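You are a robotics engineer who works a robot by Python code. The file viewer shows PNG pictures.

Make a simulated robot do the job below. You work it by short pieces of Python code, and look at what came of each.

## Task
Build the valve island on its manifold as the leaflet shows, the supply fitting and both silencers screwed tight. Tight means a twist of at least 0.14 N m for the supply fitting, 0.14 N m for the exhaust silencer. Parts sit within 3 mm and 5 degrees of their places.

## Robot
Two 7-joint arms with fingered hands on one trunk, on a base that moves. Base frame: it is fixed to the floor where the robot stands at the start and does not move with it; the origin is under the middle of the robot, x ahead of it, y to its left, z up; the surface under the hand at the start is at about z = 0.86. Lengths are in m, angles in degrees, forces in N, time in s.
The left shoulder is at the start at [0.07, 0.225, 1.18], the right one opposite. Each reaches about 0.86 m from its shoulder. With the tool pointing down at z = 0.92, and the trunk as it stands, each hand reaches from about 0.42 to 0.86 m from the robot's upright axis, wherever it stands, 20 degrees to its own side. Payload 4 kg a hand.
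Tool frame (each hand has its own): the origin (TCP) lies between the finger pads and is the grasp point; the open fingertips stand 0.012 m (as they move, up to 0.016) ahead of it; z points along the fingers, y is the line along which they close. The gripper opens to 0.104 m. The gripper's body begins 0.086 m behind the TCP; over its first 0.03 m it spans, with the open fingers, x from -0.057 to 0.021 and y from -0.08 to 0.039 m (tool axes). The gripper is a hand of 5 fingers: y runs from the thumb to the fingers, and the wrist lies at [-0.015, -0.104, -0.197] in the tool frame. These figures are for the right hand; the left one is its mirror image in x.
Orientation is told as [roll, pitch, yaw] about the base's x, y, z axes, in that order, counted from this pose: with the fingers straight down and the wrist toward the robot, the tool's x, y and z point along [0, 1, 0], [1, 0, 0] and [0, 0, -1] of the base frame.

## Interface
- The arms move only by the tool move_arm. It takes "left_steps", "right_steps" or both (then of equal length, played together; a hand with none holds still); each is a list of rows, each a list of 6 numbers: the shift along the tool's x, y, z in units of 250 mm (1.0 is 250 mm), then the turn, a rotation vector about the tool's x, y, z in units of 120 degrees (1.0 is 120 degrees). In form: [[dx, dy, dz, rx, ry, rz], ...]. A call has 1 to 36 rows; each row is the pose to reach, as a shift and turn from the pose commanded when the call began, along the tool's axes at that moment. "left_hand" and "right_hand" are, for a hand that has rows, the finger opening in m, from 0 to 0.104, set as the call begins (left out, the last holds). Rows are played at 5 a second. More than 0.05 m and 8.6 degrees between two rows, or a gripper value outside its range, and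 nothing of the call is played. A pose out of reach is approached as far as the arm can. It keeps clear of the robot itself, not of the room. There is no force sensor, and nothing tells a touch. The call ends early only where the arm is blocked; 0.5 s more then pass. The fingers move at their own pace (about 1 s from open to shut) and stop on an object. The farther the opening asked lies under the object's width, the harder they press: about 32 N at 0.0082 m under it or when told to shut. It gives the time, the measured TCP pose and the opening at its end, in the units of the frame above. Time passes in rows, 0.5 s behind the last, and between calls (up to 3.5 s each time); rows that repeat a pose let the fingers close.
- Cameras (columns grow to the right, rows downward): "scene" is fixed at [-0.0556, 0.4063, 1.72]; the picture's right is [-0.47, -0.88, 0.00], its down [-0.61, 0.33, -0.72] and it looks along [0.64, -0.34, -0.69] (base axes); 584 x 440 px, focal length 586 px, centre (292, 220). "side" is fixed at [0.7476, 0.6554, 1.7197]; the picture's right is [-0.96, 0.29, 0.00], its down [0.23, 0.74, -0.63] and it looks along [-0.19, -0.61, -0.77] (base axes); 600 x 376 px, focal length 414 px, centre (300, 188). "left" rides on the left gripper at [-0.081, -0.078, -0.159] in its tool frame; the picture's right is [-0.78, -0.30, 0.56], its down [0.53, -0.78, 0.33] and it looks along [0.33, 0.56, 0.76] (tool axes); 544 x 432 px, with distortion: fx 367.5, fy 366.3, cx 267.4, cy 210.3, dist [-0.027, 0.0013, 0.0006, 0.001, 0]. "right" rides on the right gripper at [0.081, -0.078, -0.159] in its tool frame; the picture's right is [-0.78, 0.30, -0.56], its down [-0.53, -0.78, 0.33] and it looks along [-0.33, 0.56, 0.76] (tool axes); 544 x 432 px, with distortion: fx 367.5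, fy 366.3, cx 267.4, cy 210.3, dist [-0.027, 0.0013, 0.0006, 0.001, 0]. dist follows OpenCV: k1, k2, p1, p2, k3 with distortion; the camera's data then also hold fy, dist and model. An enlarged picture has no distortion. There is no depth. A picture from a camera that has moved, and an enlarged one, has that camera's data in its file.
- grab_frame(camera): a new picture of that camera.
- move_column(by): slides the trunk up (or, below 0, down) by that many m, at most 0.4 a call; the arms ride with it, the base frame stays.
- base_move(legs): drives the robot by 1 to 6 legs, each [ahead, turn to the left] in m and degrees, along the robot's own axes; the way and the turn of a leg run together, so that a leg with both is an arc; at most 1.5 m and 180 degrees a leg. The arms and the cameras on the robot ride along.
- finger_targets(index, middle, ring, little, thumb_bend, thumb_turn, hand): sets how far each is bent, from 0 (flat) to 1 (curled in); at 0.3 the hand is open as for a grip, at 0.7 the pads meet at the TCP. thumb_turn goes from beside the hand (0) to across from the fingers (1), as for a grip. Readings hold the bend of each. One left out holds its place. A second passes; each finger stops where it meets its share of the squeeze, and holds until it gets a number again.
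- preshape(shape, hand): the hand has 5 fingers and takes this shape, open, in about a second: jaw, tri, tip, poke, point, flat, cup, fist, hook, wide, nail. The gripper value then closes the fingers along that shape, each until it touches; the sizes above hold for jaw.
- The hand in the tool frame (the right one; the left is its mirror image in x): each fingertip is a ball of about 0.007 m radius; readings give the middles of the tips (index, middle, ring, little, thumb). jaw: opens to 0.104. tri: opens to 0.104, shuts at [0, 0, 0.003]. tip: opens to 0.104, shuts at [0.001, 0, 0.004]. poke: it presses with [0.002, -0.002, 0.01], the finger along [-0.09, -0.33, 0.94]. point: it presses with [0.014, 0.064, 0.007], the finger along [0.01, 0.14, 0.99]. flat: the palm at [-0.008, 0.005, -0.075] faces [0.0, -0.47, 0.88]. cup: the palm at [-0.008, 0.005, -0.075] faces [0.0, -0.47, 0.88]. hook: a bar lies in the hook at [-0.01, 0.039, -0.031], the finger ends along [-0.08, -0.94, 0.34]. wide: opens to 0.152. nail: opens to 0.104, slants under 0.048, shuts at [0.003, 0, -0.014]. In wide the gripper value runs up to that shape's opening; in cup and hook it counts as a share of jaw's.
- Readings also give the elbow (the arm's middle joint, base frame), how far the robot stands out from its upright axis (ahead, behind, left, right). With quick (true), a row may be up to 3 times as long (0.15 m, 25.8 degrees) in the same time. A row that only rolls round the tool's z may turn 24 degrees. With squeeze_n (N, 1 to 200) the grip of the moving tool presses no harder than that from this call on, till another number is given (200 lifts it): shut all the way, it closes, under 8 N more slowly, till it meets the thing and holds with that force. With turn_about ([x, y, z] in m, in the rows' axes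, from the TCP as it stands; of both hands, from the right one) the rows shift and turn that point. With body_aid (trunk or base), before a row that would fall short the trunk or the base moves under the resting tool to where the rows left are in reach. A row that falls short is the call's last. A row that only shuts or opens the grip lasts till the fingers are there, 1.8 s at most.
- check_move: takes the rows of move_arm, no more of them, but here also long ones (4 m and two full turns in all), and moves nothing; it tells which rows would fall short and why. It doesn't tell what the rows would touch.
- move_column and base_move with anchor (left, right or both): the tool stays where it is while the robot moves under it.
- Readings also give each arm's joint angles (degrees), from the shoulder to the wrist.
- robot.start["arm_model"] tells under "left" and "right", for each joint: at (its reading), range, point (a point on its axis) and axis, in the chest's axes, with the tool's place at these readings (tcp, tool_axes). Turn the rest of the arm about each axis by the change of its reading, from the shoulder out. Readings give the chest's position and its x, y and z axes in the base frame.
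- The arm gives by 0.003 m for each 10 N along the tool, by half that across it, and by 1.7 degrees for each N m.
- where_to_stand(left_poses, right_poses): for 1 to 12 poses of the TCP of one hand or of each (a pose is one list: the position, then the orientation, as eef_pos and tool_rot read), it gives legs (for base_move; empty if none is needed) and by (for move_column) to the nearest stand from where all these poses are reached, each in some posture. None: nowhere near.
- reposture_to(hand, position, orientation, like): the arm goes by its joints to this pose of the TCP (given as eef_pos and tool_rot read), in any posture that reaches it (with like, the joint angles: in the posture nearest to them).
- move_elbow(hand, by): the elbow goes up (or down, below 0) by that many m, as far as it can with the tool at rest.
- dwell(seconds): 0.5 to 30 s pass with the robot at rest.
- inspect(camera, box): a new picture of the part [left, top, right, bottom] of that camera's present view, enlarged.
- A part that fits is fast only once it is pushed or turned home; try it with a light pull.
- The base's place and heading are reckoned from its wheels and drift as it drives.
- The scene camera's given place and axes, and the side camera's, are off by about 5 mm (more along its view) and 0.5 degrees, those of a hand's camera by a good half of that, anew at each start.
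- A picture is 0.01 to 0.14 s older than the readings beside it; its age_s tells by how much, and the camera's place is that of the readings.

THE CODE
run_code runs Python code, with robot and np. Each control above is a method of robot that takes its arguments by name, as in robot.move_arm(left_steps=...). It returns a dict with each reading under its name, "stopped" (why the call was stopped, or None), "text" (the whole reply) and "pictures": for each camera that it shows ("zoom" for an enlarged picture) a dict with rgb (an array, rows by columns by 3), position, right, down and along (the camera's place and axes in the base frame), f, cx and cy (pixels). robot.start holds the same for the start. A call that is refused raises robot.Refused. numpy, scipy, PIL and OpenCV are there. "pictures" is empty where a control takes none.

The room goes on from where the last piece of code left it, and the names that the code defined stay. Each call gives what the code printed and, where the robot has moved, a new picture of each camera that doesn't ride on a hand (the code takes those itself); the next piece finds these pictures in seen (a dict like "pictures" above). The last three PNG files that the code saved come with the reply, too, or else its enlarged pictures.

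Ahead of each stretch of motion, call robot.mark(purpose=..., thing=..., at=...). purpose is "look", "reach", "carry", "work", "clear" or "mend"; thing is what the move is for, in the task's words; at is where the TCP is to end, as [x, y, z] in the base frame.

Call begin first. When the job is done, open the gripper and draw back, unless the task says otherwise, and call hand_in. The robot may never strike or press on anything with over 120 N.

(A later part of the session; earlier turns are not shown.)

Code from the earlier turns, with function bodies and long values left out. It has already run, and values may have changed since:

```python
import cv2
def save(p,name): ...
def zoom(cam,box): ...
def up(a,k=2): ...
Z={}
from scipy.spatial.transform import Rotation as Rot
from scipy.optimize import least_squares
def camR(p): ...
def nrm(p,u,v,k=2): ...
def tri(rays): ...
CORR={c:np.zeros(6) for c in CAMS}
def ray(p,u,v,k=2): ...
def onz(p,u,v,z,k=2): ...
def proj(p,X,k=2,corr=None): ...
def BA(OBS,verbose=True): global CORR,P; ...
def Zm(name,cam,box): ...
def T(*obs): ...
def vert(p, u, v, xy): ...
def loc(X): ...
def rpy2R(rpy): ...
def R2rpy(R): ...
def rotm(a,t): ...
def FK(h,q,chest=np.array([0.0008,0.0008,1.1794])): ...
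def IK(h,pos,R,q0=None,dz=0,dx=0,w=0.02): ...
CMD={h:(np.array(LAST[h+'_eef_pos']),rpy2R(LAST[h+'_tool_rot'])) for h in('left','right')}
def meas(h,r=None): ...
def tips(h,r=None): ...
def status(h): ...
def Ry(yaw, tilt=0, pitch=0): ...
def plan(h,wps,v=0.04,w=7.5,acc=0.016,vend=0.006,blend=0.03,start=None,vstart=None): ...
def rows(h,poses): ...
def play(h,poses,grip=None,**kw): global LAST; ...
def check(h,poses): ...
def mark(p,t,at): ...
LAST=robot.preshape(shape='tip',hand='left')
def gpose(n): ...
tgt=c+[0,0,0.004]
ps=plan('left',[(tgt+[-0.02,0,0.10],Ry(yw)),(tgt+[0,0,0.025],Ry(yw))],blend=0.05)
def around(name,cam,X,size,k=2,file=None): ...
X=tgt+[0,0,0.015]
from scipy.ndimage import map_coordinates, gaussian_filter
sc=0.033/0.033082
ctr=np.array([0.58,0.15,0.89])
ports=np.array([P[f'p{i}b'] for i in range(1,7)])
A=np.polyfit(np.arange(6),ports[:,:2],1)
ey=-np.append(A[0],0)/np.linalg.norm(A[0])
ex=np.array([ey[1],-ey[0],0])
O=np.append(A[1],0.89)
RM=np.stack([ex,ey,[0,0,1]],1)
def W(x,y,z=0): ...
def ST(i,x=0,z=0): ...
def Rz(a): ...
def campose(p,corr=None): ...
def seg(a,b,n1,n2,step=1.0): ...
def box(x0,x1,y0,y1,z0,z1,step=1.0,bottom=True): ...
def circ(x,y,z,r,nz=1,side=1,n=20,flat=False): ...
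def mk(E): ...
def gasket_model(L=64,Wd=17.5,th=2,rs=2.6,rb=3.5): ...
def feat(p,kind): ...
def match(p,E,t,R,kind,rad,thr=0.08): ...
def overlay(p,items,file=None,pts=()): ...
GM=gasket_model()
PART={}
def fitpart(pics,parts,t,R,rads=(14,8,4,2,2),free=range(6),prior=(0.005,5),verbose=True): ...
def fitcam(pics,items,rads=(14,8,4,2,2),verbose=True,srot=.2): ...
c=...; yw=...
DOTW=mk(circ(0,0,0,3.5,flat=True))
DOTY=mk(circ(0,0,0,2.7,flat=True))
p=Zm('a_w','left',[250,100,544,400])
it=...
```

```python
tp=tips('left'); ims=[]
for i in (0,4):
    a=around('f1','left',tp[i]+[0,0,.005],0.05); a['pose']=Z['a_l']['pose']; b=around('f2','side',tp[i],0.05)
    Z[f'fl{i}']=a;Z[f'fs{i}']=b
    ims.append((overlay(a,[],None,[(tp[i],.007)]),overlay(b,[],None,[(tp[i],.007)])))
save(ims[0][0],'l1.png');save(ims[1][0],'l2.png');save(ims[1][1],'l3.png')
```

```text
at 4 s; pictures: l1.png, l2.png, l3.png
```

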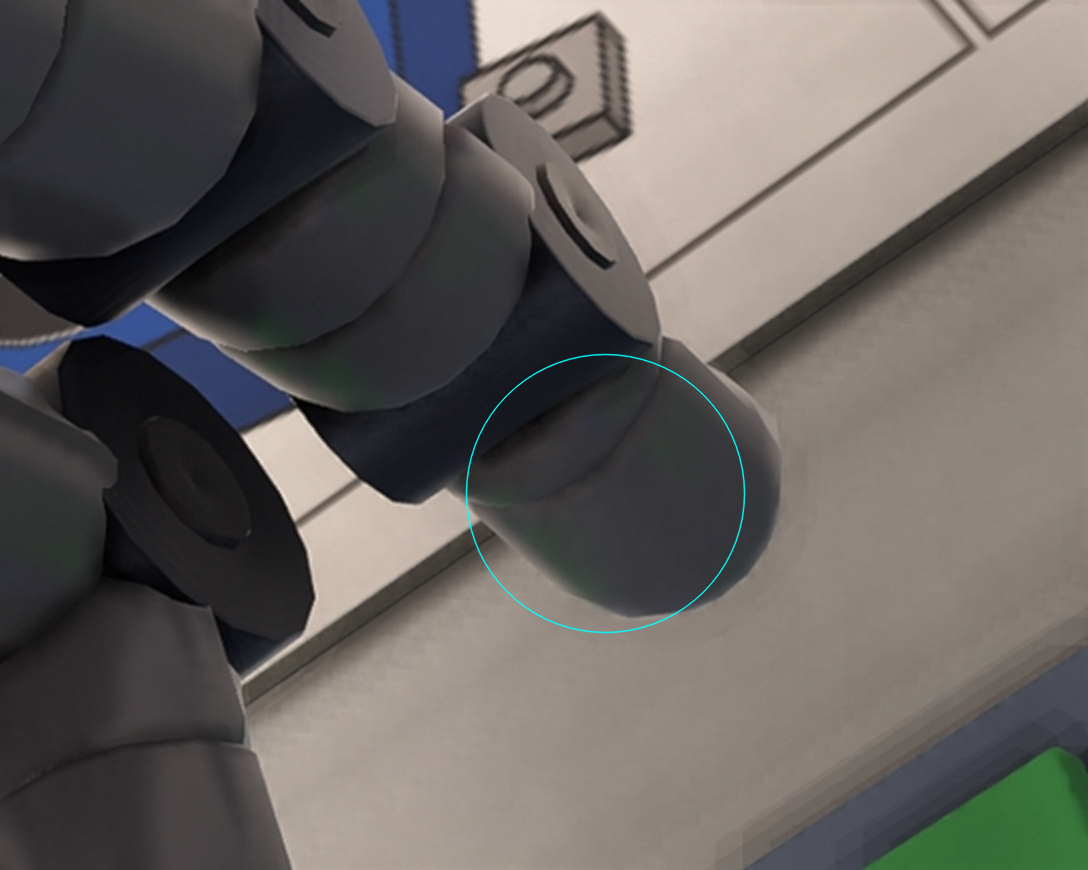

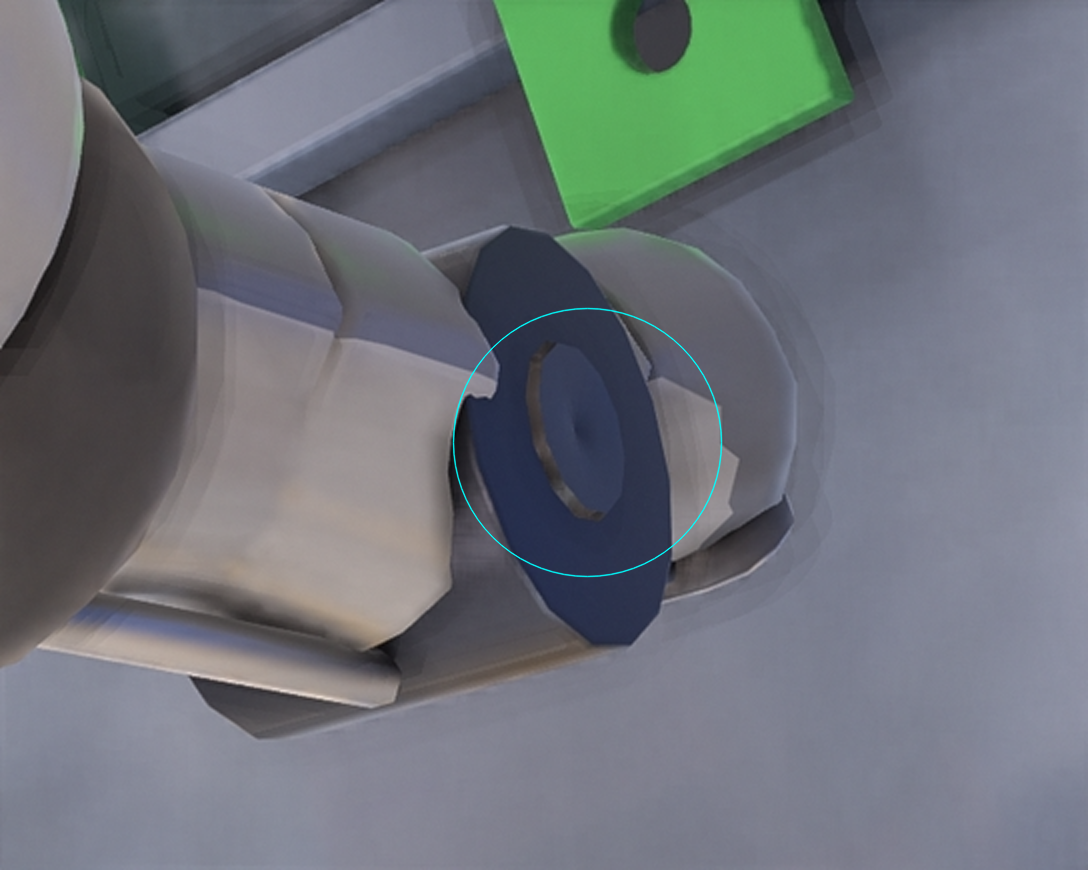

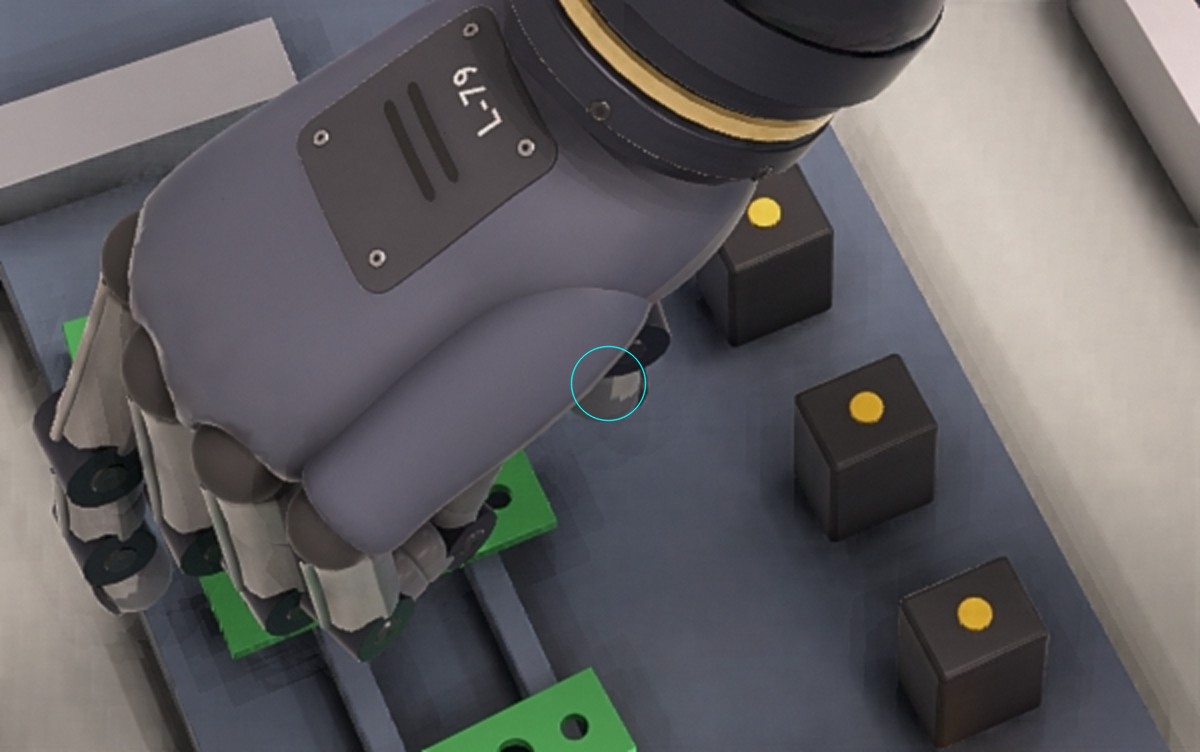

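```python
a=T(('fl0',645,478),('a_s',373,456)); b=T(('fl4',625,398),('fs4',610,377))
print((a[0]-tp[0])*1000,a[1]*1000,(b[0]-tp[4])*1000,b[1]*1000)
pm,Rm=meas('left'); o,R=Z['a_l']['pose']
print('cam in tool (reading)',Rm.T@(np.array(Z['a_l']['position'])-pm),'fit',Rm.T@(o-pm))
print('thumb IP disc centres',T(('fl4',578,430),('fs4',640,346)))
print(LAST['chest position'],LAST['chest axes'],LAST['robot x, y, heading'])
```

```text
[ 0.4552 -1.4638 -1.4718] 0.2810658380139507 [ 0.4097 -1.8956 -0.6407] 1.1194198634857992
cam in tool (reading) [-0.0814 -0.0785 -0.1595] fit [-0.0846 -0.0797 -0.1575]
thumb IP disc centres (array([0.6432, 0.2259, 0.915 ]), np.float64(0.0032696512098845045))
[0.0008, 0.0007, 1.1794] [[1.0, 0.0, -0.0002], [0.0, 1.0, -0.0001], [0.0002, 0.0001, 1.0]] [0.0022, -0.0005, 0.0]
at 4 s; pictures: none, as the robot has not moved
```

```python
pt=pm+np.array([.0004,-.0016,-.0010])
HE={'left':(Rm.T@(o-pt),Rm.T@R)}
def tcp_from_cam(h,pose):
    Rt=pose[1]@HE[h][1].T; return pose[0]-Rt@HE[h][0],Rt
OFF={'left':pt-CMD['left'][0]}   # actual (map) minus commanded
print(OFF)
def yawof(R): return np.degrees(np.arctan2(R[1,0],R[0,0]))
def gtarget(n,h='left'):
    t,R=PART[n]; return t+R@np.array([0,0.0005 if h=='left' else -0.0005,0])+[0,0,0.0038],yawof(R)
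tg,yw=gtarget('g4')
mark('reach','gasket',tg)
play('left',plan('left',[(tg-OFF['left'],Ry(yw))],v=.01,vend=.003)); status('left')
play('left',[CMD['left']],0.0,squeeze_n=8); status('left')
around('a_l','left',tg,0.13,file='l1.png');around('a_s','side',tg,0.15,file='l3.png');
```

```text
{'left': array([-0.0005, -0.0022, -0.0032])}
left t 4.9 stopped None pos [0.6949, 0.2361, 0.8889] rot [-0.1, 0.2, 7.5] err mm [ 0.5862 -1.887  -1.5517] gap 0.0718 q [55.0, 29.7, -45.5, 76.3, 31.6, -74.6, 37.7]
  tips [[-0.0005, 0.0453, 0.0036], [0.0092, -0.0035, -0.047], [0.0246, -0.0074, -0.0552], [0.0367, -0.0077, -0.0618], [-0.0004, -0.0466, 0.003]]
left t 6.2 stopped None pos [0.6943, 0.2371, 0.8938] rot [0.1, -0.1, 7.5] err mm [-0.0138 -0.887   3.3483] gap 0.0488 q [55.3, 29.7, -45.3, 76.5, 31.7, -74.8, 37.7]
  tips [[-0.0014, 0.03, 0.0037], [0.0093, -0.0041, -0.0522], [0.025, -0.0069, -0.0598], [0.0351, -0.007, -0.0659], [-0.0006, -0.0312, 0.0028]]
at 6 s; pictures: scene, side, l1.png, l3.png
```

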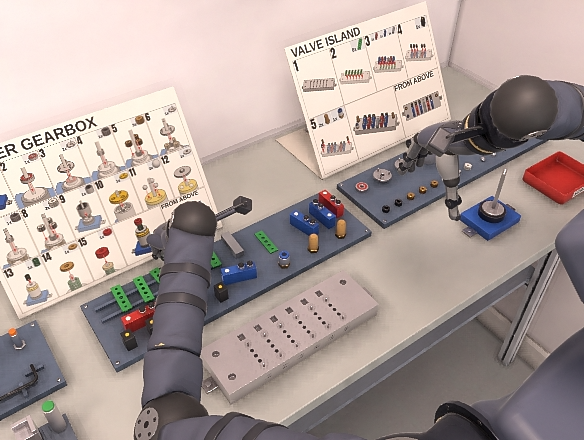

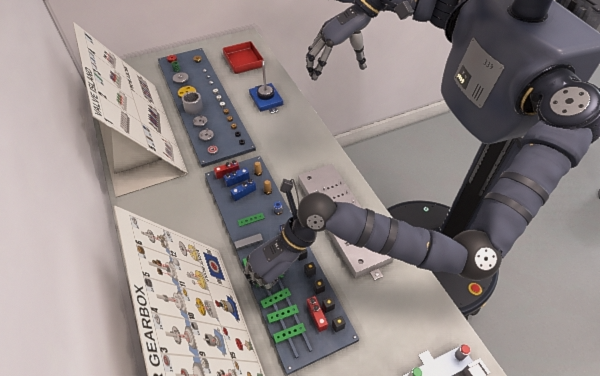

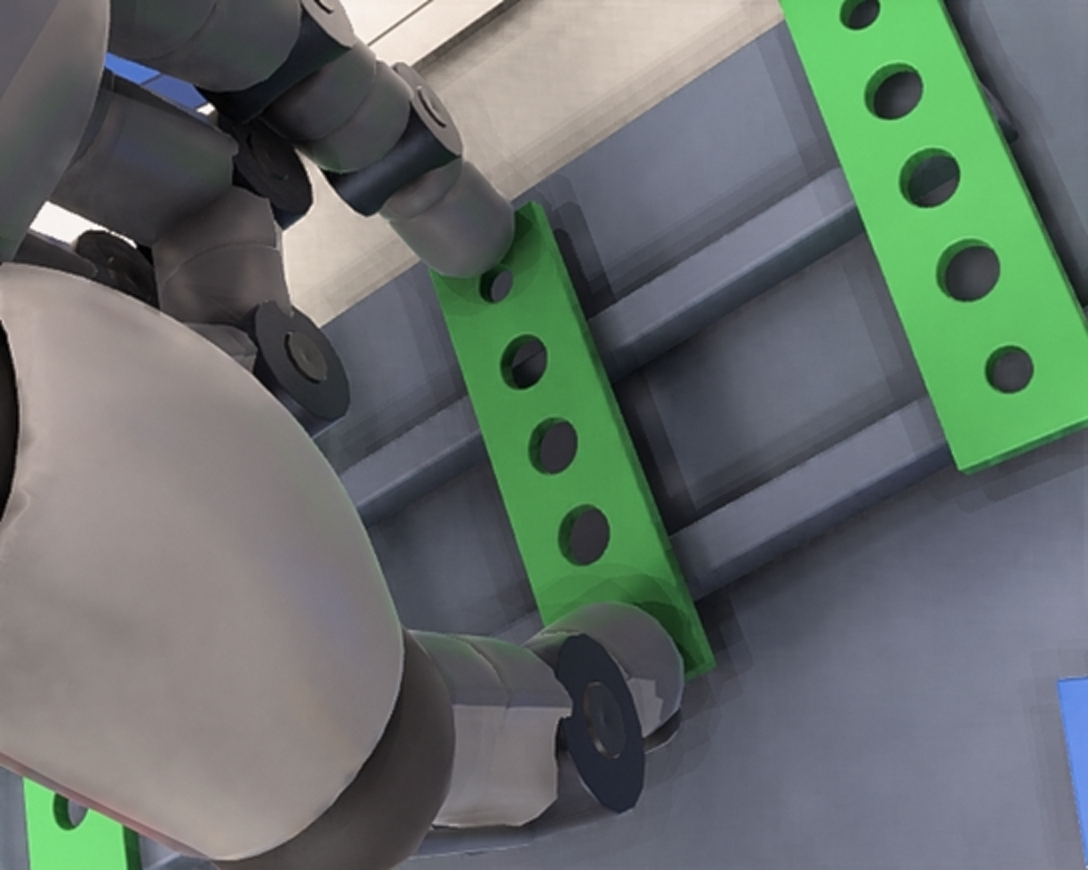

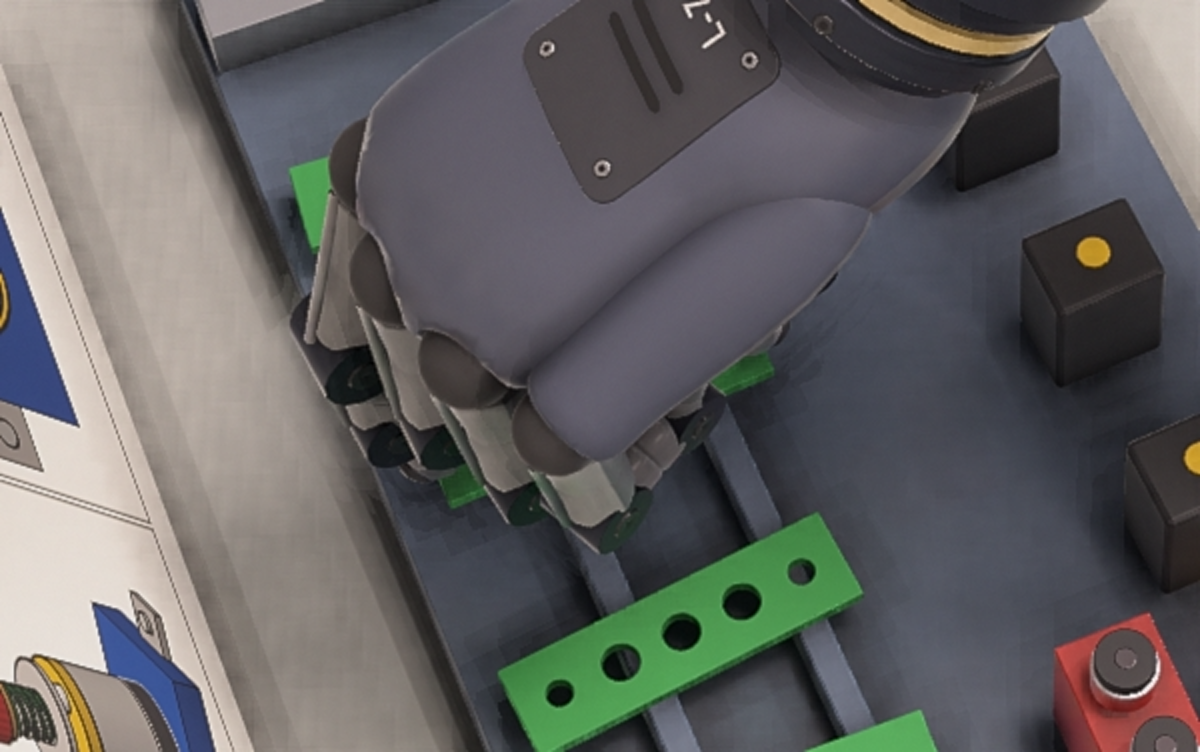

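```python
p=Zm('a_w','left',[250,100,544,400])
it=[(GM,'green')+PART[n] for n in('g5','g6')]+[(DOTW,'bright',P['blue0_dot'],np.eye(3)),(DOTY,'yellow',P['coil5'],np.eye(3))]
ps=fitcam([p,Z['a_l']],it,rads=(12,6,3,3))
tt,Rt=tcp_from_cam('left',ps); print(tt,R2rpy(Rt),meas('left')[0])
t,R=fitpart([Z['a_l'],Z['a_s']],[(GM,'green')],*PART['g4'],rads=(8,4,3,3)); print(t,(t-PART['g4'][0])*1000,Rot.from_matrix(R).as_euler('xyz',degrees=True))
tp=tt+np.array(LAST['left_fingertips'])@Rt.T; print(tp[[0,4]],LAST['left_bend'])
overlay(Z['a_l'],it+[(GM,'green',t,R)],'l1.png',[(tp[0],.007),(tp[4],.0085)]);
a=around('f1','left',tp[0]+[-.005,0,-.005],0.05); a['pose']=ps; overlay(a,[(GM,'green',t,R)],'l2.png',[(tp[0],.007)]);
```

```text
cam n [254, 20, 205] med 0.24 shift [ 1.6885 -1.7304  1.0417] [-0.1377 -0.1802  0.1628]
[0.6959 0.2356 0.8939] [0.0679 0.0177 7.5144] [0.6943 0.2371 0.8938]
  fit n [204, 29] med 0.36 bias [1.1 0.5]
[0.696  0.2359 0.8831] [ 2.1096  0.5669 -0.3191] [ 3.1029 -0.0491  7.5465]
[[0.7258 0.2382 0.8902]
 [0.6651 0.2309 0.8911]] [0.52, 0.96, 0.98, 0.99, 0.51, 1.0]
at 6 s; pictures: l1.png, l2.png
```

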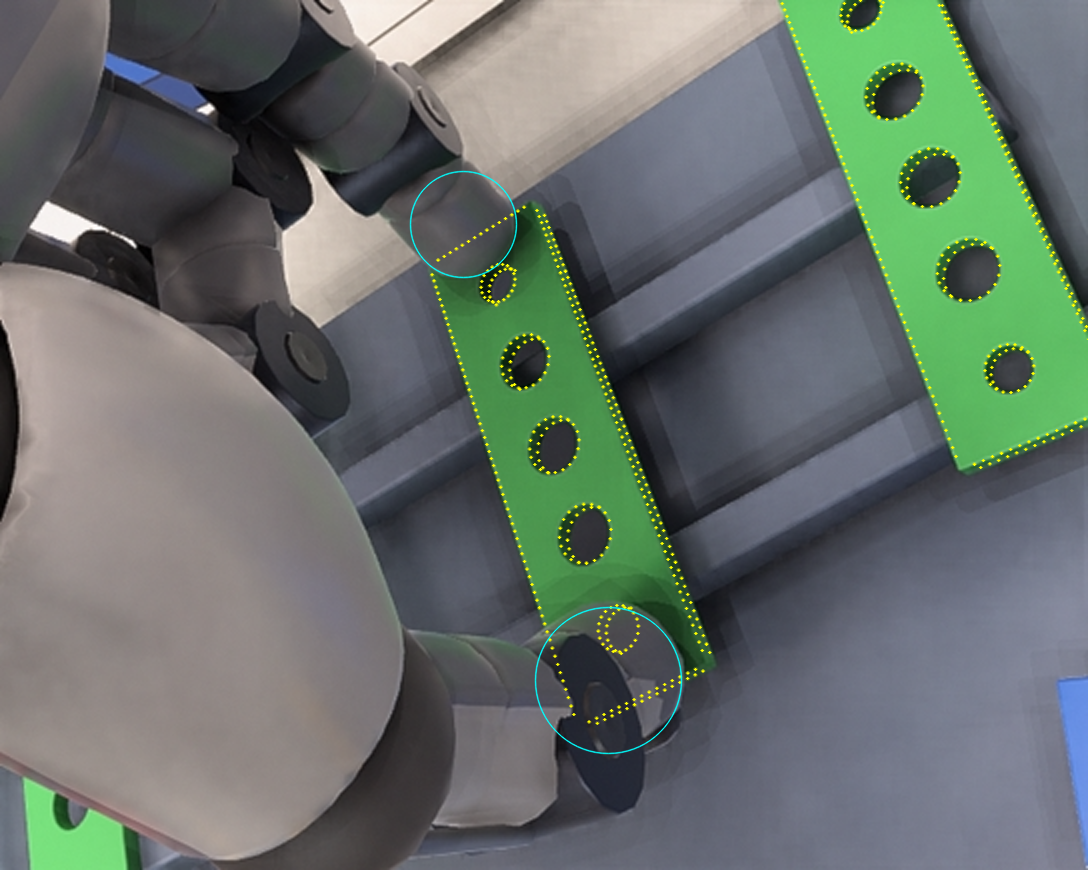

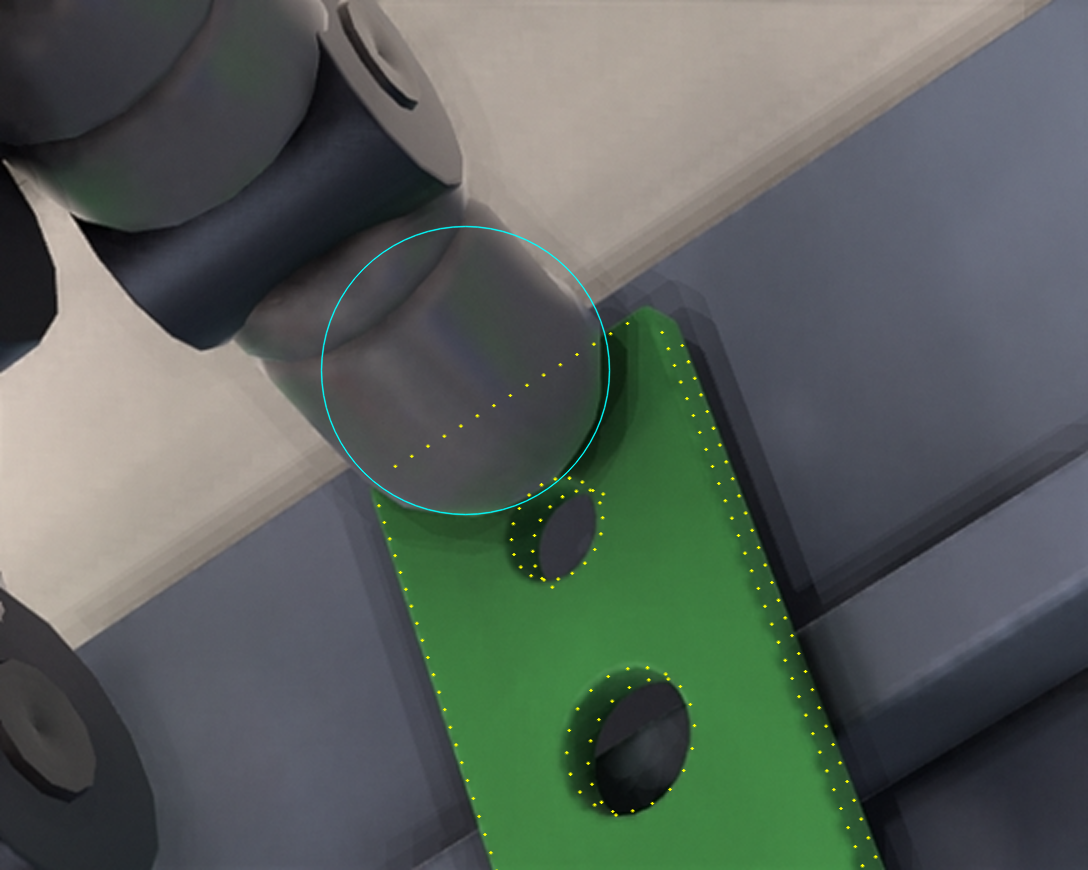

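```python
best=[]
for Wd in (17,17.5,18):
  for th in (2.5,3):
    G=gasket_model(64,Wd,th); print(Wd,th,end=' '); t,R=fitpart([Z['a_l'],Z['f1'],Z['a_s']],[(G,'green')],t,Rz(7.5),rads=(6,4,4),free=[0,1,2,5]); print('    ',t)
GM=gasket_model(64,17.5,3)
for n,pics in [('g1',['s3','L1']),('g2',['s3','L1','t1']),('g3',['s3','L1','t1','L2']),('g5',['s2','t1','L2','R1']),('g6',['s2','t2','R1'])]:
    PART[n]=fitpart([Z[k] for k in pics],[(GM,'green')],*PART[n],rads=(4,3,3),free=[0,1,2,5]); print(n,PART[n][0])
```

```text
17 2.5   fit n [204, 89, 29] med 0.46 bias [2.  3.5 0.1]
     [0.6956 0.2358 0.8833]
17 3   fit n [201, 88, 29] med 0.45 bias [ 1.6  3.3 -0.2]
     [0.6955 0.2359 0.8835]
17.5 2.5   fit n [204, 91, 30] med 0.43 bias [1.1 2.3 0. ]
     [0.6957 0.2358 0.8835]
17.5 3   fit n [204, 89, 29] med 0.42 bias [ 0.7  1.2 -0.1]
     [0.6956 0.2358 0.8838]
18 2.5   fit n [204, 91, 30] med 0.3 bias [ 0.4  0.3 -0.4]
     [0.6958 0.2358 0.8835]
18 3   fit n [204, 90, 29] med 0.32 bias [-0.  -0.9 -0.6]
     [0.6958 0.2358 0.8838]
  fit n [249, 237] med 0.33 bias [1.2 1. ]
g1 [0.6851 0.3647 0.8841]
  fit n [249, 241, 215] med 0.32 bias [1.  1.2 1.1]
g2 [0.6872 0.3224 0.8841]
  fit n [248, 239, 215, 234] med 0.32 bias [1.  1.  0.9 1. ]
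g3 [0.6925 0.285  0.884 ]
  fit n [235, 203, 225, 232] med 0.29 bias [0.9 0.7 0.8 0.6]
g5 [0.7078 0.1808 0.8839]
  fit n [254, 238, 250] med 0.22 bias [0.  0.1 0.6]
g6 [0.6974 0.0659 0.8762]
at 6 s; pictures: none, as the robot has not moved
```

```python
GM=gasket_model(64,18,2.6); PART['g4']=(np.array([0.6958,0.2358,0.8837]),Rz(7.5))
p0,Rc=CMD['left']; p1=p0+[0.0008,0.0006,-0.0035]
mark('mend','gasket',p1)
ps=[(p0+[0,0,dz],Rc) for dz in(.005,.008,.008)]+[(p1+[0,0,dz],Rc) for dz in(.008,.004,.001,0)]
play('left',ps,0.074,squeeze_n=6); status('left')
a=around('a_l','left',tg,0.13); p=Zm('a_w','left',[250,100,544,400])
it=[(GM,'green')+PART[n] for n in('g5','g6')]+[(DOTW,'bright',P['blue0_dot'],np.eye(3)),(DOTY,'yellow',P['coil5'],np.eye(3))]
ps=fitcam([p,a],it,rads=(12,6,3,3)); tt,Rt=tcp_from_cam('left',ps); print(tt,R2rpy(Rt))
t,R=fitpart([a],[(GM,'green')],*PART['g4'],rads=(8,4,3,3),free=[0,1,5]); print(t,yawof(R))
tp=tt+np.array(LAST['left_fingertips'])@Rt.T; print(tp[[0,4]])
overlay(a,it+[(GM,'green',t,R)],'l1.png',[(tp[0],.007),(tp[4],.0085)]);
```

```text
left t 7.9 stopped None pos [0.6966, 0.2394, 0.8876] rot [-0.1, 0.2, 7.4] err mm [1.4862 0.813  0.6483] gap 0.0763 q [54.9, 29.7, -45.2, 75.9, 31.6, -74.3, 37.4]
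  tips [[-0.0003, 0.044, 0.0041], [0.009, -0.004, -0.0467], [0.0245, -0.0067, -0.0563], [0.0356, -0.0073, -0.0621], [-0.0003, -0.0454, 0.0032]]
  cam n [255, 20, 193] med 0.24 shift [ 0.8611 -1.0852  1.5529] [0.0111 0.0427 0.0763]
[0.6967 0.238  0.8885] [0.3958 0.529  7.5371]
  fit n [254] med 0.32 bias [0.6]
[0.6961 0.2369 0.8837] 7.787293245988036
[[0.7403 0.2435 0.884 ]
 [0.6517 0.2318 0.8858]]
at 8 s; pictures: scene, side, l1.png
```

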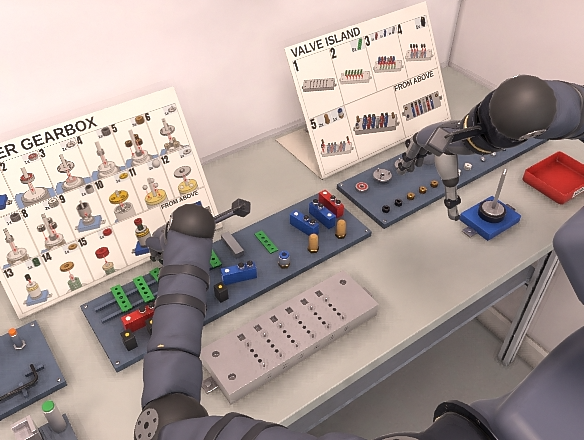

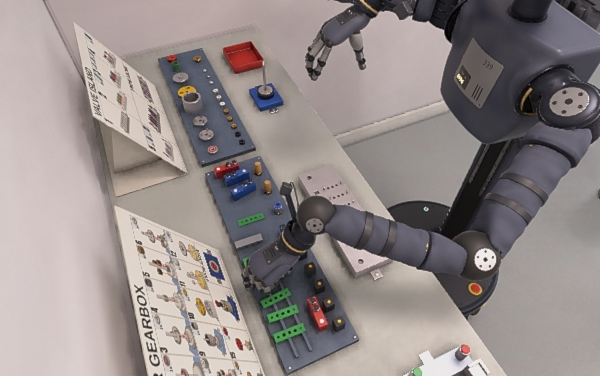

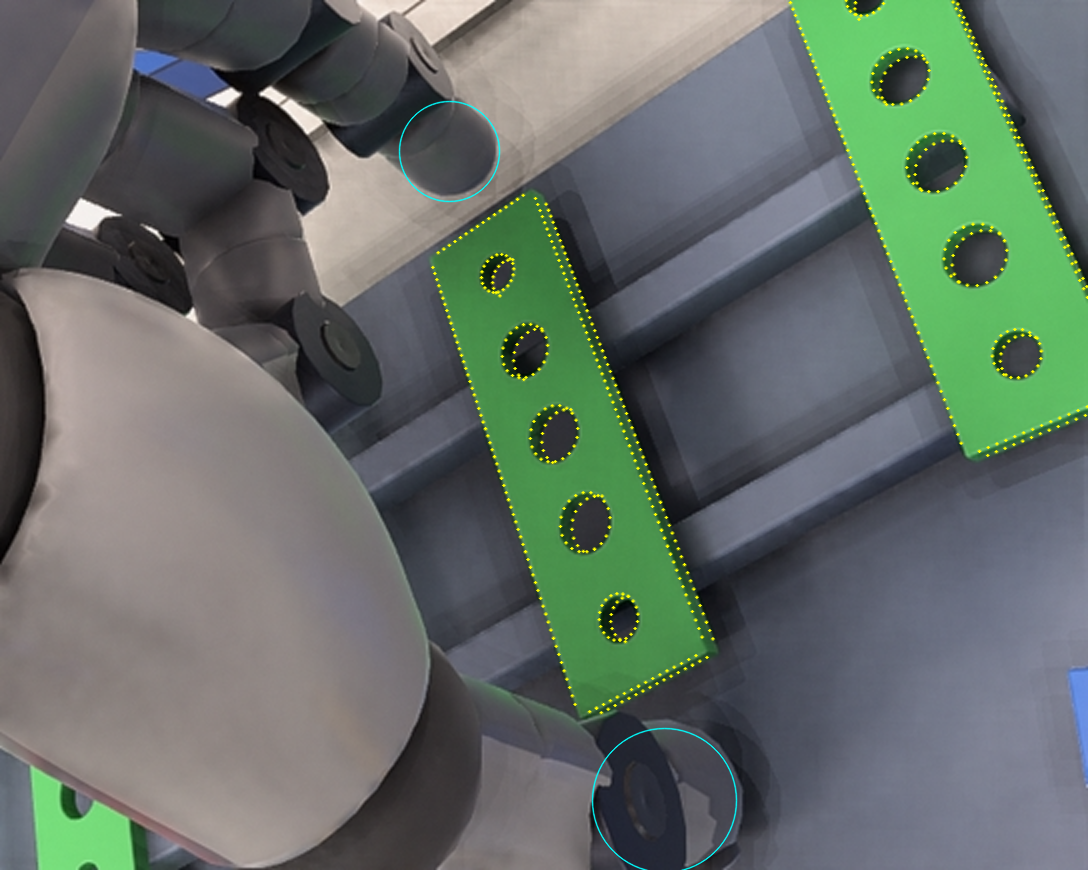

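```python
print(robot.grab_frame(camera='left')['pictures']['left']['position'],a['position'])
p0,Rc=CMD['left']; p1=p0+[-0.0004,-0.0005,-0.0022]
play('left',[(p1,Rc)]); status('left')
def look_tray(h,X,items):
    a=around('a_l',h,X,0.13); p=Zm('a_w',h,[250,100,544,400] if h=='left' else [0,100,294,400])
    ps=fitcam([p,a],items,rads=(12,6,3,3)); tt,Rt=tcp_from_cam(h,ps); print('tcp map',tt,R2rpy(Rt),'minus reading',(tt-meas(h)[0])*1000)
    return a,tt,Rt
PART['g4']=(t,R)
a,tt,Rt=look_tray('left',tg,it+[(GM,'green')+PART['g4']])
play('left',[CMD['left']]*3,0.061,squeeze_n=6); status('left')
a,tt,Rt=look_tray('left',tg,it)
t,R=fitpart([a],[(GM,'green')],*PART['g4'],rads=(8,4,3,3)); print(t,Rot.from_matrix(R).as_euler('xyz',degrees=True))
tp=tt+np.array(LAST['left_fingertips'])@Rt.T; print(tp[[0,4]])
overlay(a,it+[(GM,'green',t,R)],'l1.png',[(tp[0],.007),(tp[4],.0085)]);
```

```text
[0.6298 0.1492 1.0478] [0.6298 0.1492 1.0478]
left t 8.3 stopped None pos [0.6956, 0.2396, 0.8859] rot [-0.1, 0.2, 7.5] err mm [0.8862 1.513  1.1483] gap 0.0763 q [54.7, 29.6, -45.3, 75.8, 31.4, -74.1, 37.5]
  tips [[-0.0003, 0.044, 0.0041], [0.009, -0.004, -0.0467], [0.0245, -0.0067, -0.0563], [0.0356, -0.0073, -0.0621], [-0.0003, -0.0454, 0.0032]]
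  cam n [255, 20, 256, 197, 256] med 0.3 shift [ 1.7009 -1.2861  2.4975] [0.1047 0.1952 0.0332]
tcp map [0.6964 0.2374 0.8861] [0.3866 0.5932 7.5889] minus reading [ 0.8248 -2.1859  0.198 ]
left t 10.2 stopped None pos [0.6955, 0.2394, 0.8863] rot [-0.1, 0.2, 7.4] err mm [0.7862 1.313  1.5483] gap 0.0534 q [54.7, 29.6, -45.3, 75.9, 31.4, -74.1, 37.5]
  tips [[0.0003, 0.0332, 0.004], [0.0094, -0.0042, -0.0533], [0.0245, -0.0077, -0.0605], [0.0366, -0.0066, -0.0657], [-0.0005, -0.037, 0.0023]]
  cam n [253, 20, 196] med 0.25 shift [ 1.3409 -1.085   2.4157] [0.0413 0.0618 0.0081]
tcp map [0.6963 0.2371 0.8864] [0.2807 0.4237 7.5406] minus reading [ 0.8463 -2.2696  0.0937]
  fit n [182] med 0.21 bias [2.5]
[0.703  0.2472 0.8704] [19.8539  0.3125 12.5336]
[[0.7292 0.2418 0.8821]
 [0.6597 0.2318 0.8844]]
at 10 s; pictures: scene, side, l1.png
```

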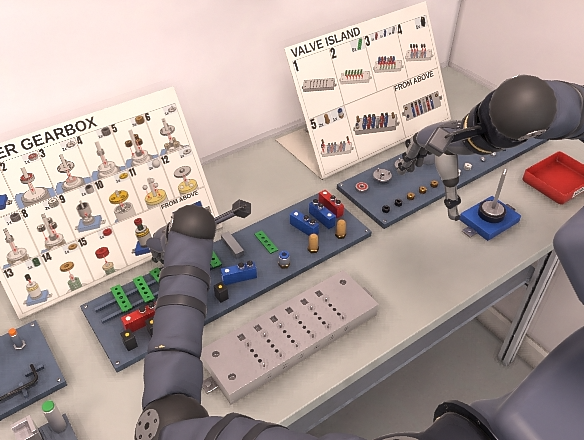

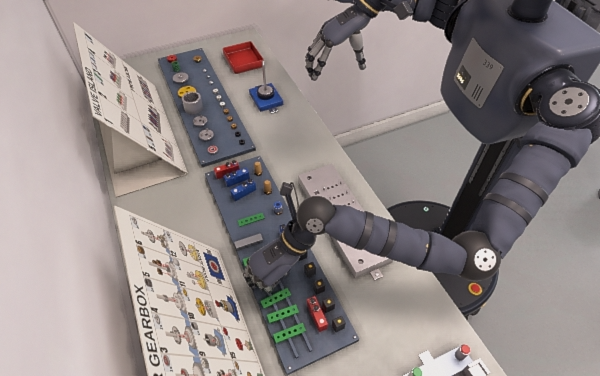

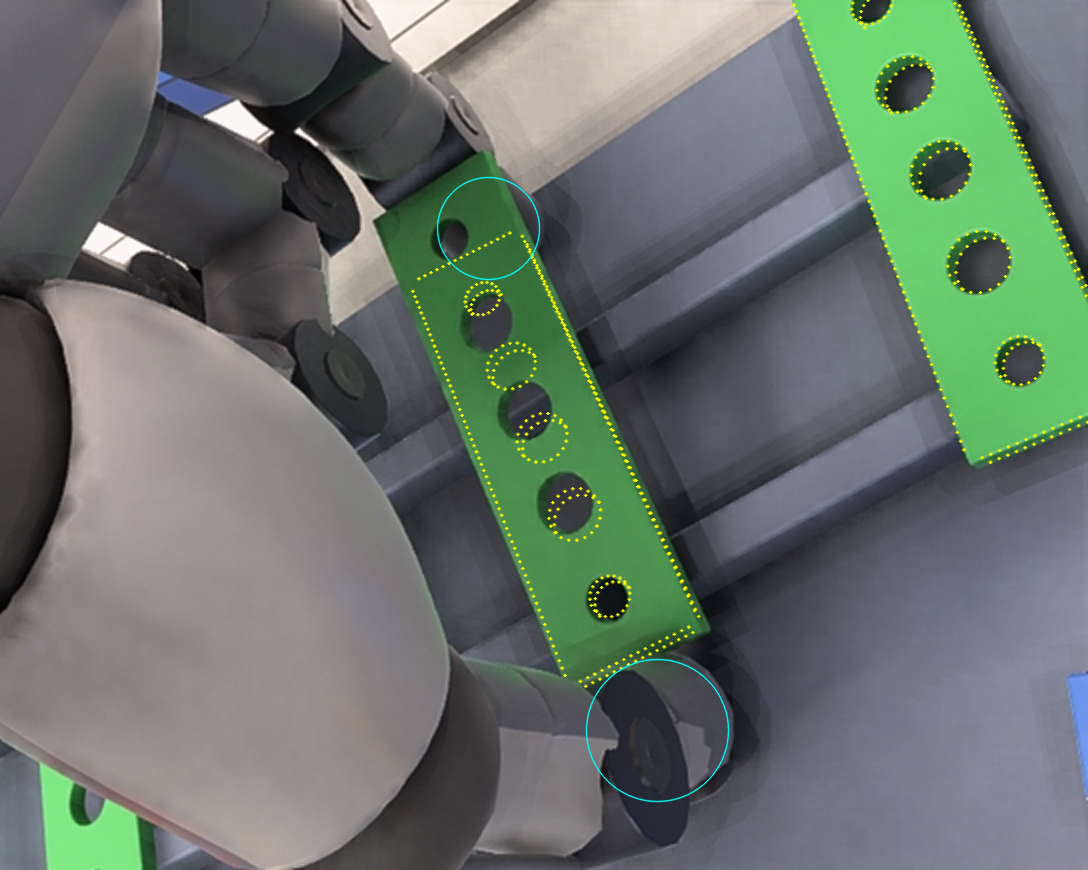

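```python
def pnp_pts(obs,t,R,prior=(0.02,20)):
    def res(x):
        RR=Rot.from_rotvec(x[3:]).as_matrix()@R
        return np.concatenate([proj(p,t+x[:3]+RR@(np.array(X)/1000))-[u,v] for p,X,u,v in obs]+[x[:3]/prior[0],np.degrees(x[3:])/prior[1]])
    s=least_squares(res,np.zeros(6),x_scale=1e-3); print('  pnp rms',np.sqrt(np.mean(s.fun[:-6]**2)))
    return t+s.x[:3],Rot.from_rotvec(s.x[3:]).as_matrix()@R
def eul(R): return Rot.from_matrix(R).as_euler('xyz',degrees=True)
t,R=pnp_pts([(a,[32,9,0],374,219),(a,[32,-9,0],486,151),(a,[-32,9,0],569,683),(a,[0,0,0],524,411),(a,[-24,0,0],608,597),(a,[24,0,0],450,238)],*PART['g4'])
s_=around('a_s','side',tg,0.15)
t,R=fitpart([a],[(GM,'green')],t,R,rads=(6,4,3,3)); print(t,eul(R),t+R@[.032,0,-.0013],t+R@[-.032,0,-.0013])
overlay(a,[(GM,'green',t,R)],'l1.png');overlay(s_,[(GM,'green',t,R)],'l2.png');
Zm('r_','right',[0,0,90,72]); save(up(Z['r_']['rgb']),'l3.png'); print(LAST['left_bend'])
```

```text
pnp rms 1.9312549690736074
  fit n [256] med 0.36 bias [0.1]
[0.6982 0.2361 0.8919] [  4.1572 -12.3762   6.7213] [0.7295 0.2399 0.8974] [0.6674 0.2325 0.8837]
[0.5, 0.97, 0.98, 0.99, 0.49, 1.0]
at 10 s; pictures: l1.png, l2.png, l3.png
```

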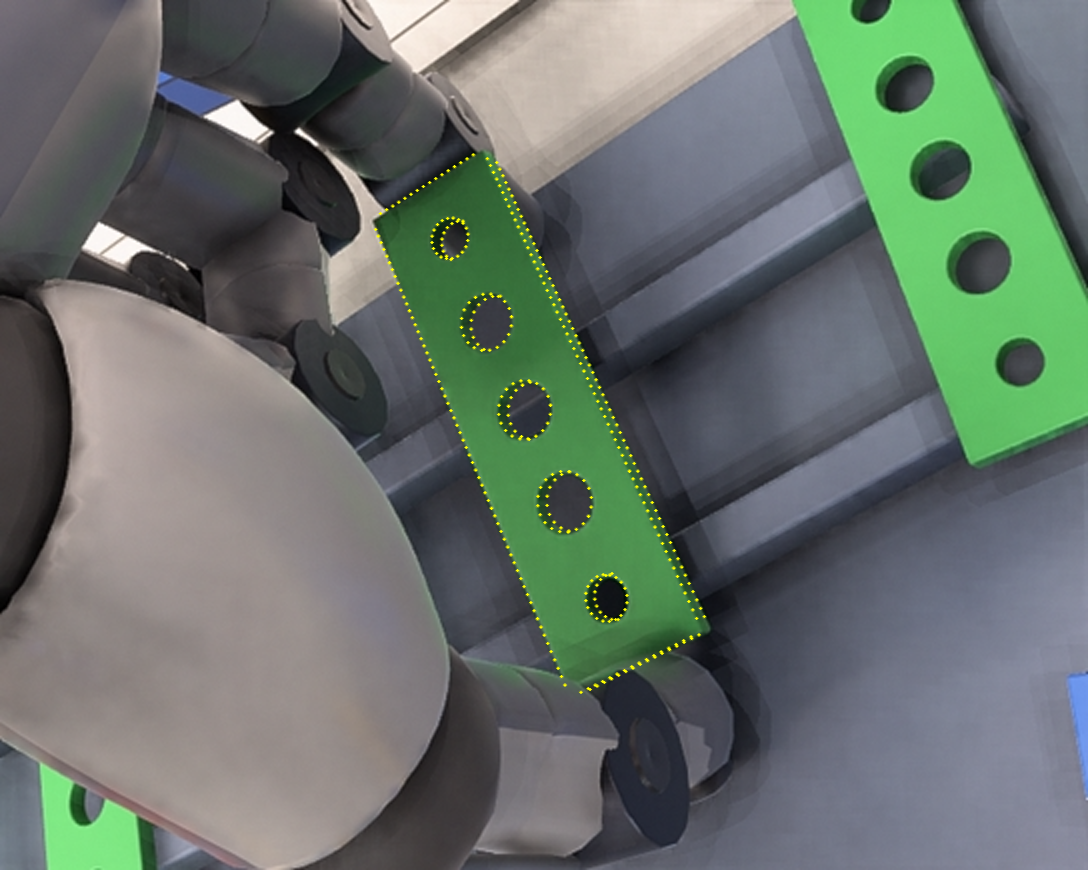

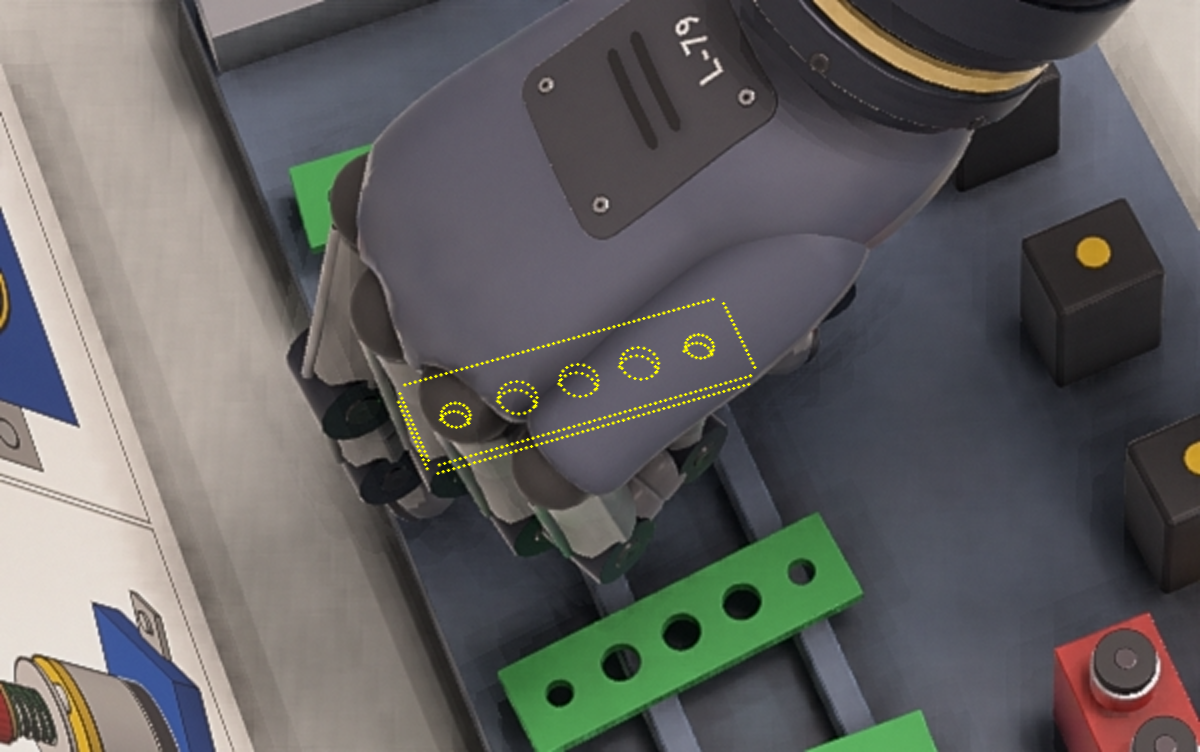

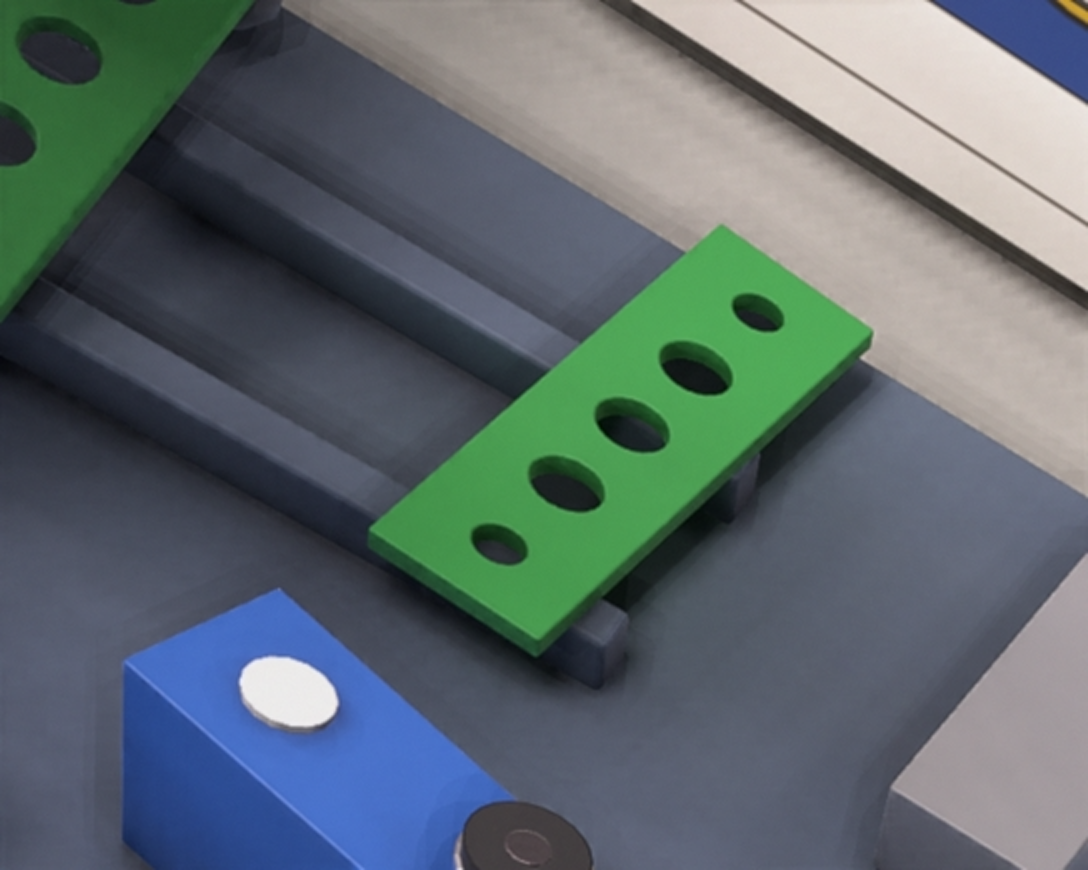

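```python
def margin(h,pos,R,dx=0,dz=0,seeds=None):
    best=(-1,None)
    for q0 in seeds or [None]:
        q,e,mg=IK(h,np.array(pos),R,q0,dz,dx)
        if e<1 and mg>best[0]: best=(mg,q)
    return best
qs=[LAST['left_joint angles'],[50,40,-60,50,0,-60,100],[50,40,-60,50,0,-60,-40]]
for dz in (0,-0.06):
  for dx in (0.03,0.05,0.07,0.09):
    o=[]
    for n in ['g1','g3','g5','g6']:
        t_,R_=PART[n]; m,q=margin('left',t_+[0,0,-.008],Ry(yawof(R_)-90),dx,dz,qs); o.append((n,int(m),None if q is None else int(q[3])))
    for i in (1,6):
        for yw in(-82.6,7.4):
            m,q=margin('left',ST(i,0,5),Ry(yw),dx,dz,qs); o.append((i,yw,int(m)))
    print(dz,dx,o)
print(robot.where_to_stand(left_poses=[[*map(float,PART[n][0]+[0,0,-.008]),0,0,float(yawof(PART[n][1])-90)] for n in ['g1','g5','g6']]+[[*map(float,ST(i,0,5)),0,0,-82.6] for i in(1,6)])['text'])
sp=dict(robot.start['pictures']['scene'],cam='scene'); print('table edge',onz(sp,270,438,.86,1),onz(sp,540,247,.86,1))
```

```text
0 0.03 [('g1', -1, None), ('g3', 36, 38), ('g5', 25, 27), ('g6', 36, 39), (1, -82.6, 28), (1, 7.4, 5), (6, -82.6, 32), (6, 7.4, 13)]
0 0.05 [('g1', 26, 28), ('g3', 39, 49), ('g5', 39, 42), ('g6', 41, 49), (1, -82.6, 24), (1, 7.4, 1), (6, -82.6, 28), (6, 7.4, 17)]
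0 0.07 [('g1', 31, 42), ('g3', 45, 57), ('g5', 42, 52), ('g6', 45, 58), (1, -82.6, 20), (1, 7.4, -1), (6, -82.6, 24), (6, 7.4, 14)]
0 0.09 [('g1', 34, 51), ('g3', 46, 65), ('g5', 46, 60), ('g6', 49, 66), (1, -82.6, 16), (1, 7.4, -1), (6, -82.6, 20), (6, 7.4, 11)]
-0.06 0.03 [('g1', 9, 11), ('g3', 35, 42), ('g5', 32, 34), ('g6', 38, 44), (1, -82.6, 26), (1, 7.4, 2), (6, -82.6, 30), (6, 7.4, 10)]
-0.06 0.05 [('g1', 24, 34), ('g3', 38, 52), ('g5', 36, 46), ('g6', 43, 53), (1, -82.6, 22), (1, 7.4, -1), (6, -82.6, 26), (6, 7.4, 14)]
-0.06 0.07 [('g1', 27, 46), ('g3', 42, 60), ('g5', 41, 56), ('g6', 47, 62), (1, -82.6, 18), (1, 7.4, -1), (6, -82.6, 22), (6, 7.4, 11)]
-0.06 0.09 [('g1', 29, 55), ('g3', 43, 68), ('g5', 43, 64), ('g6', 48, 69), (1, -82.6, 14), (1, 7.4, -1), (6, -82.6, 18), (6, 7.4, 8)]
legs: [[0.0, 26.6], [0.1677, 0.0], [0.0, -26.6]]
by: 0.0
table edge [0.3297 0.2388 0.86  ] [ 0.4363 -0.4262  0.86  ]
at 10 s; pictures: scene, side
```

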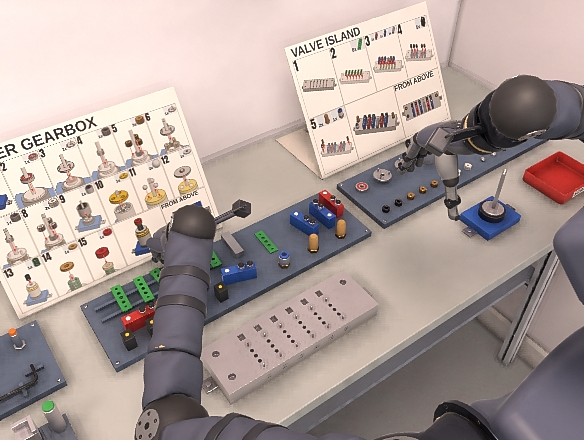

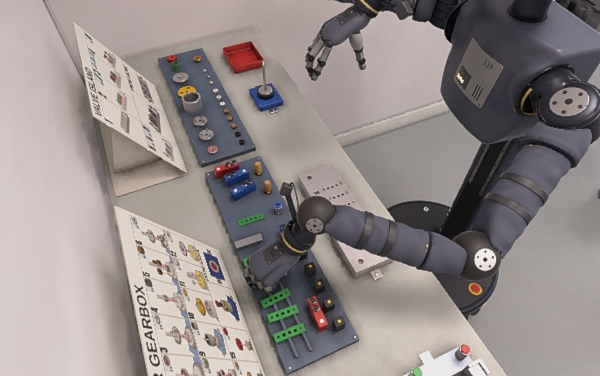

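```python
p0,Rc=CMD['left']; p1=p0+[-0.003,-0.0004,0]
mark('mend','gasket',[0.635,0.237,0.95])
ps=[(p0+[-0.0015,0,0],Rc),(p1,Rc),(p1,Rc),(p1,Rc)]+plan('left',[(p1+[0,0,0.06],Rc),(np.array([0.635,0.237,0.96]),Ry(-82.5))],start=(p1,Rc))
print(len(ps),check('left',ps))
play('left',ps,0.076); status('left')
around('a_s','side',PART['g4'][0],0.15,file='l1.png');around('a_c','scene',PART['g4'][0],0.15,file='l2.png');
```

```text
20 every row is in reach
left fingertips at the last pose, as now bent (base frame): [[0.64, 0.205, 0.957], [0.644, 0.243, 1.014], [0.66, 0.247, 1.021], [0.671, 0.249, 1.027], [0.631, 0.274, 0.958]]
left t 14.6 stopped None pos [0.6353, 0.2363, 0.9602] rot [0.2, -0.2, -82.3] err mm [ 0.3 -0.7  0.2] gap 0.0766 q [66.1, 31.8, -40.4, 58.5, 87.0, -92.5, -64.6]
  tips [[-0.0004, 0.0447, 0.0039], [0.0092, -0.0039, -0.0481], [0.0245, -0.0072, -0.0559], [0.0364, -0.0081, -0.0615], [-0.0001, -0.0452, 0.0026]]
at 15 s; pictures: scene, side, l1.png, l2.png
```

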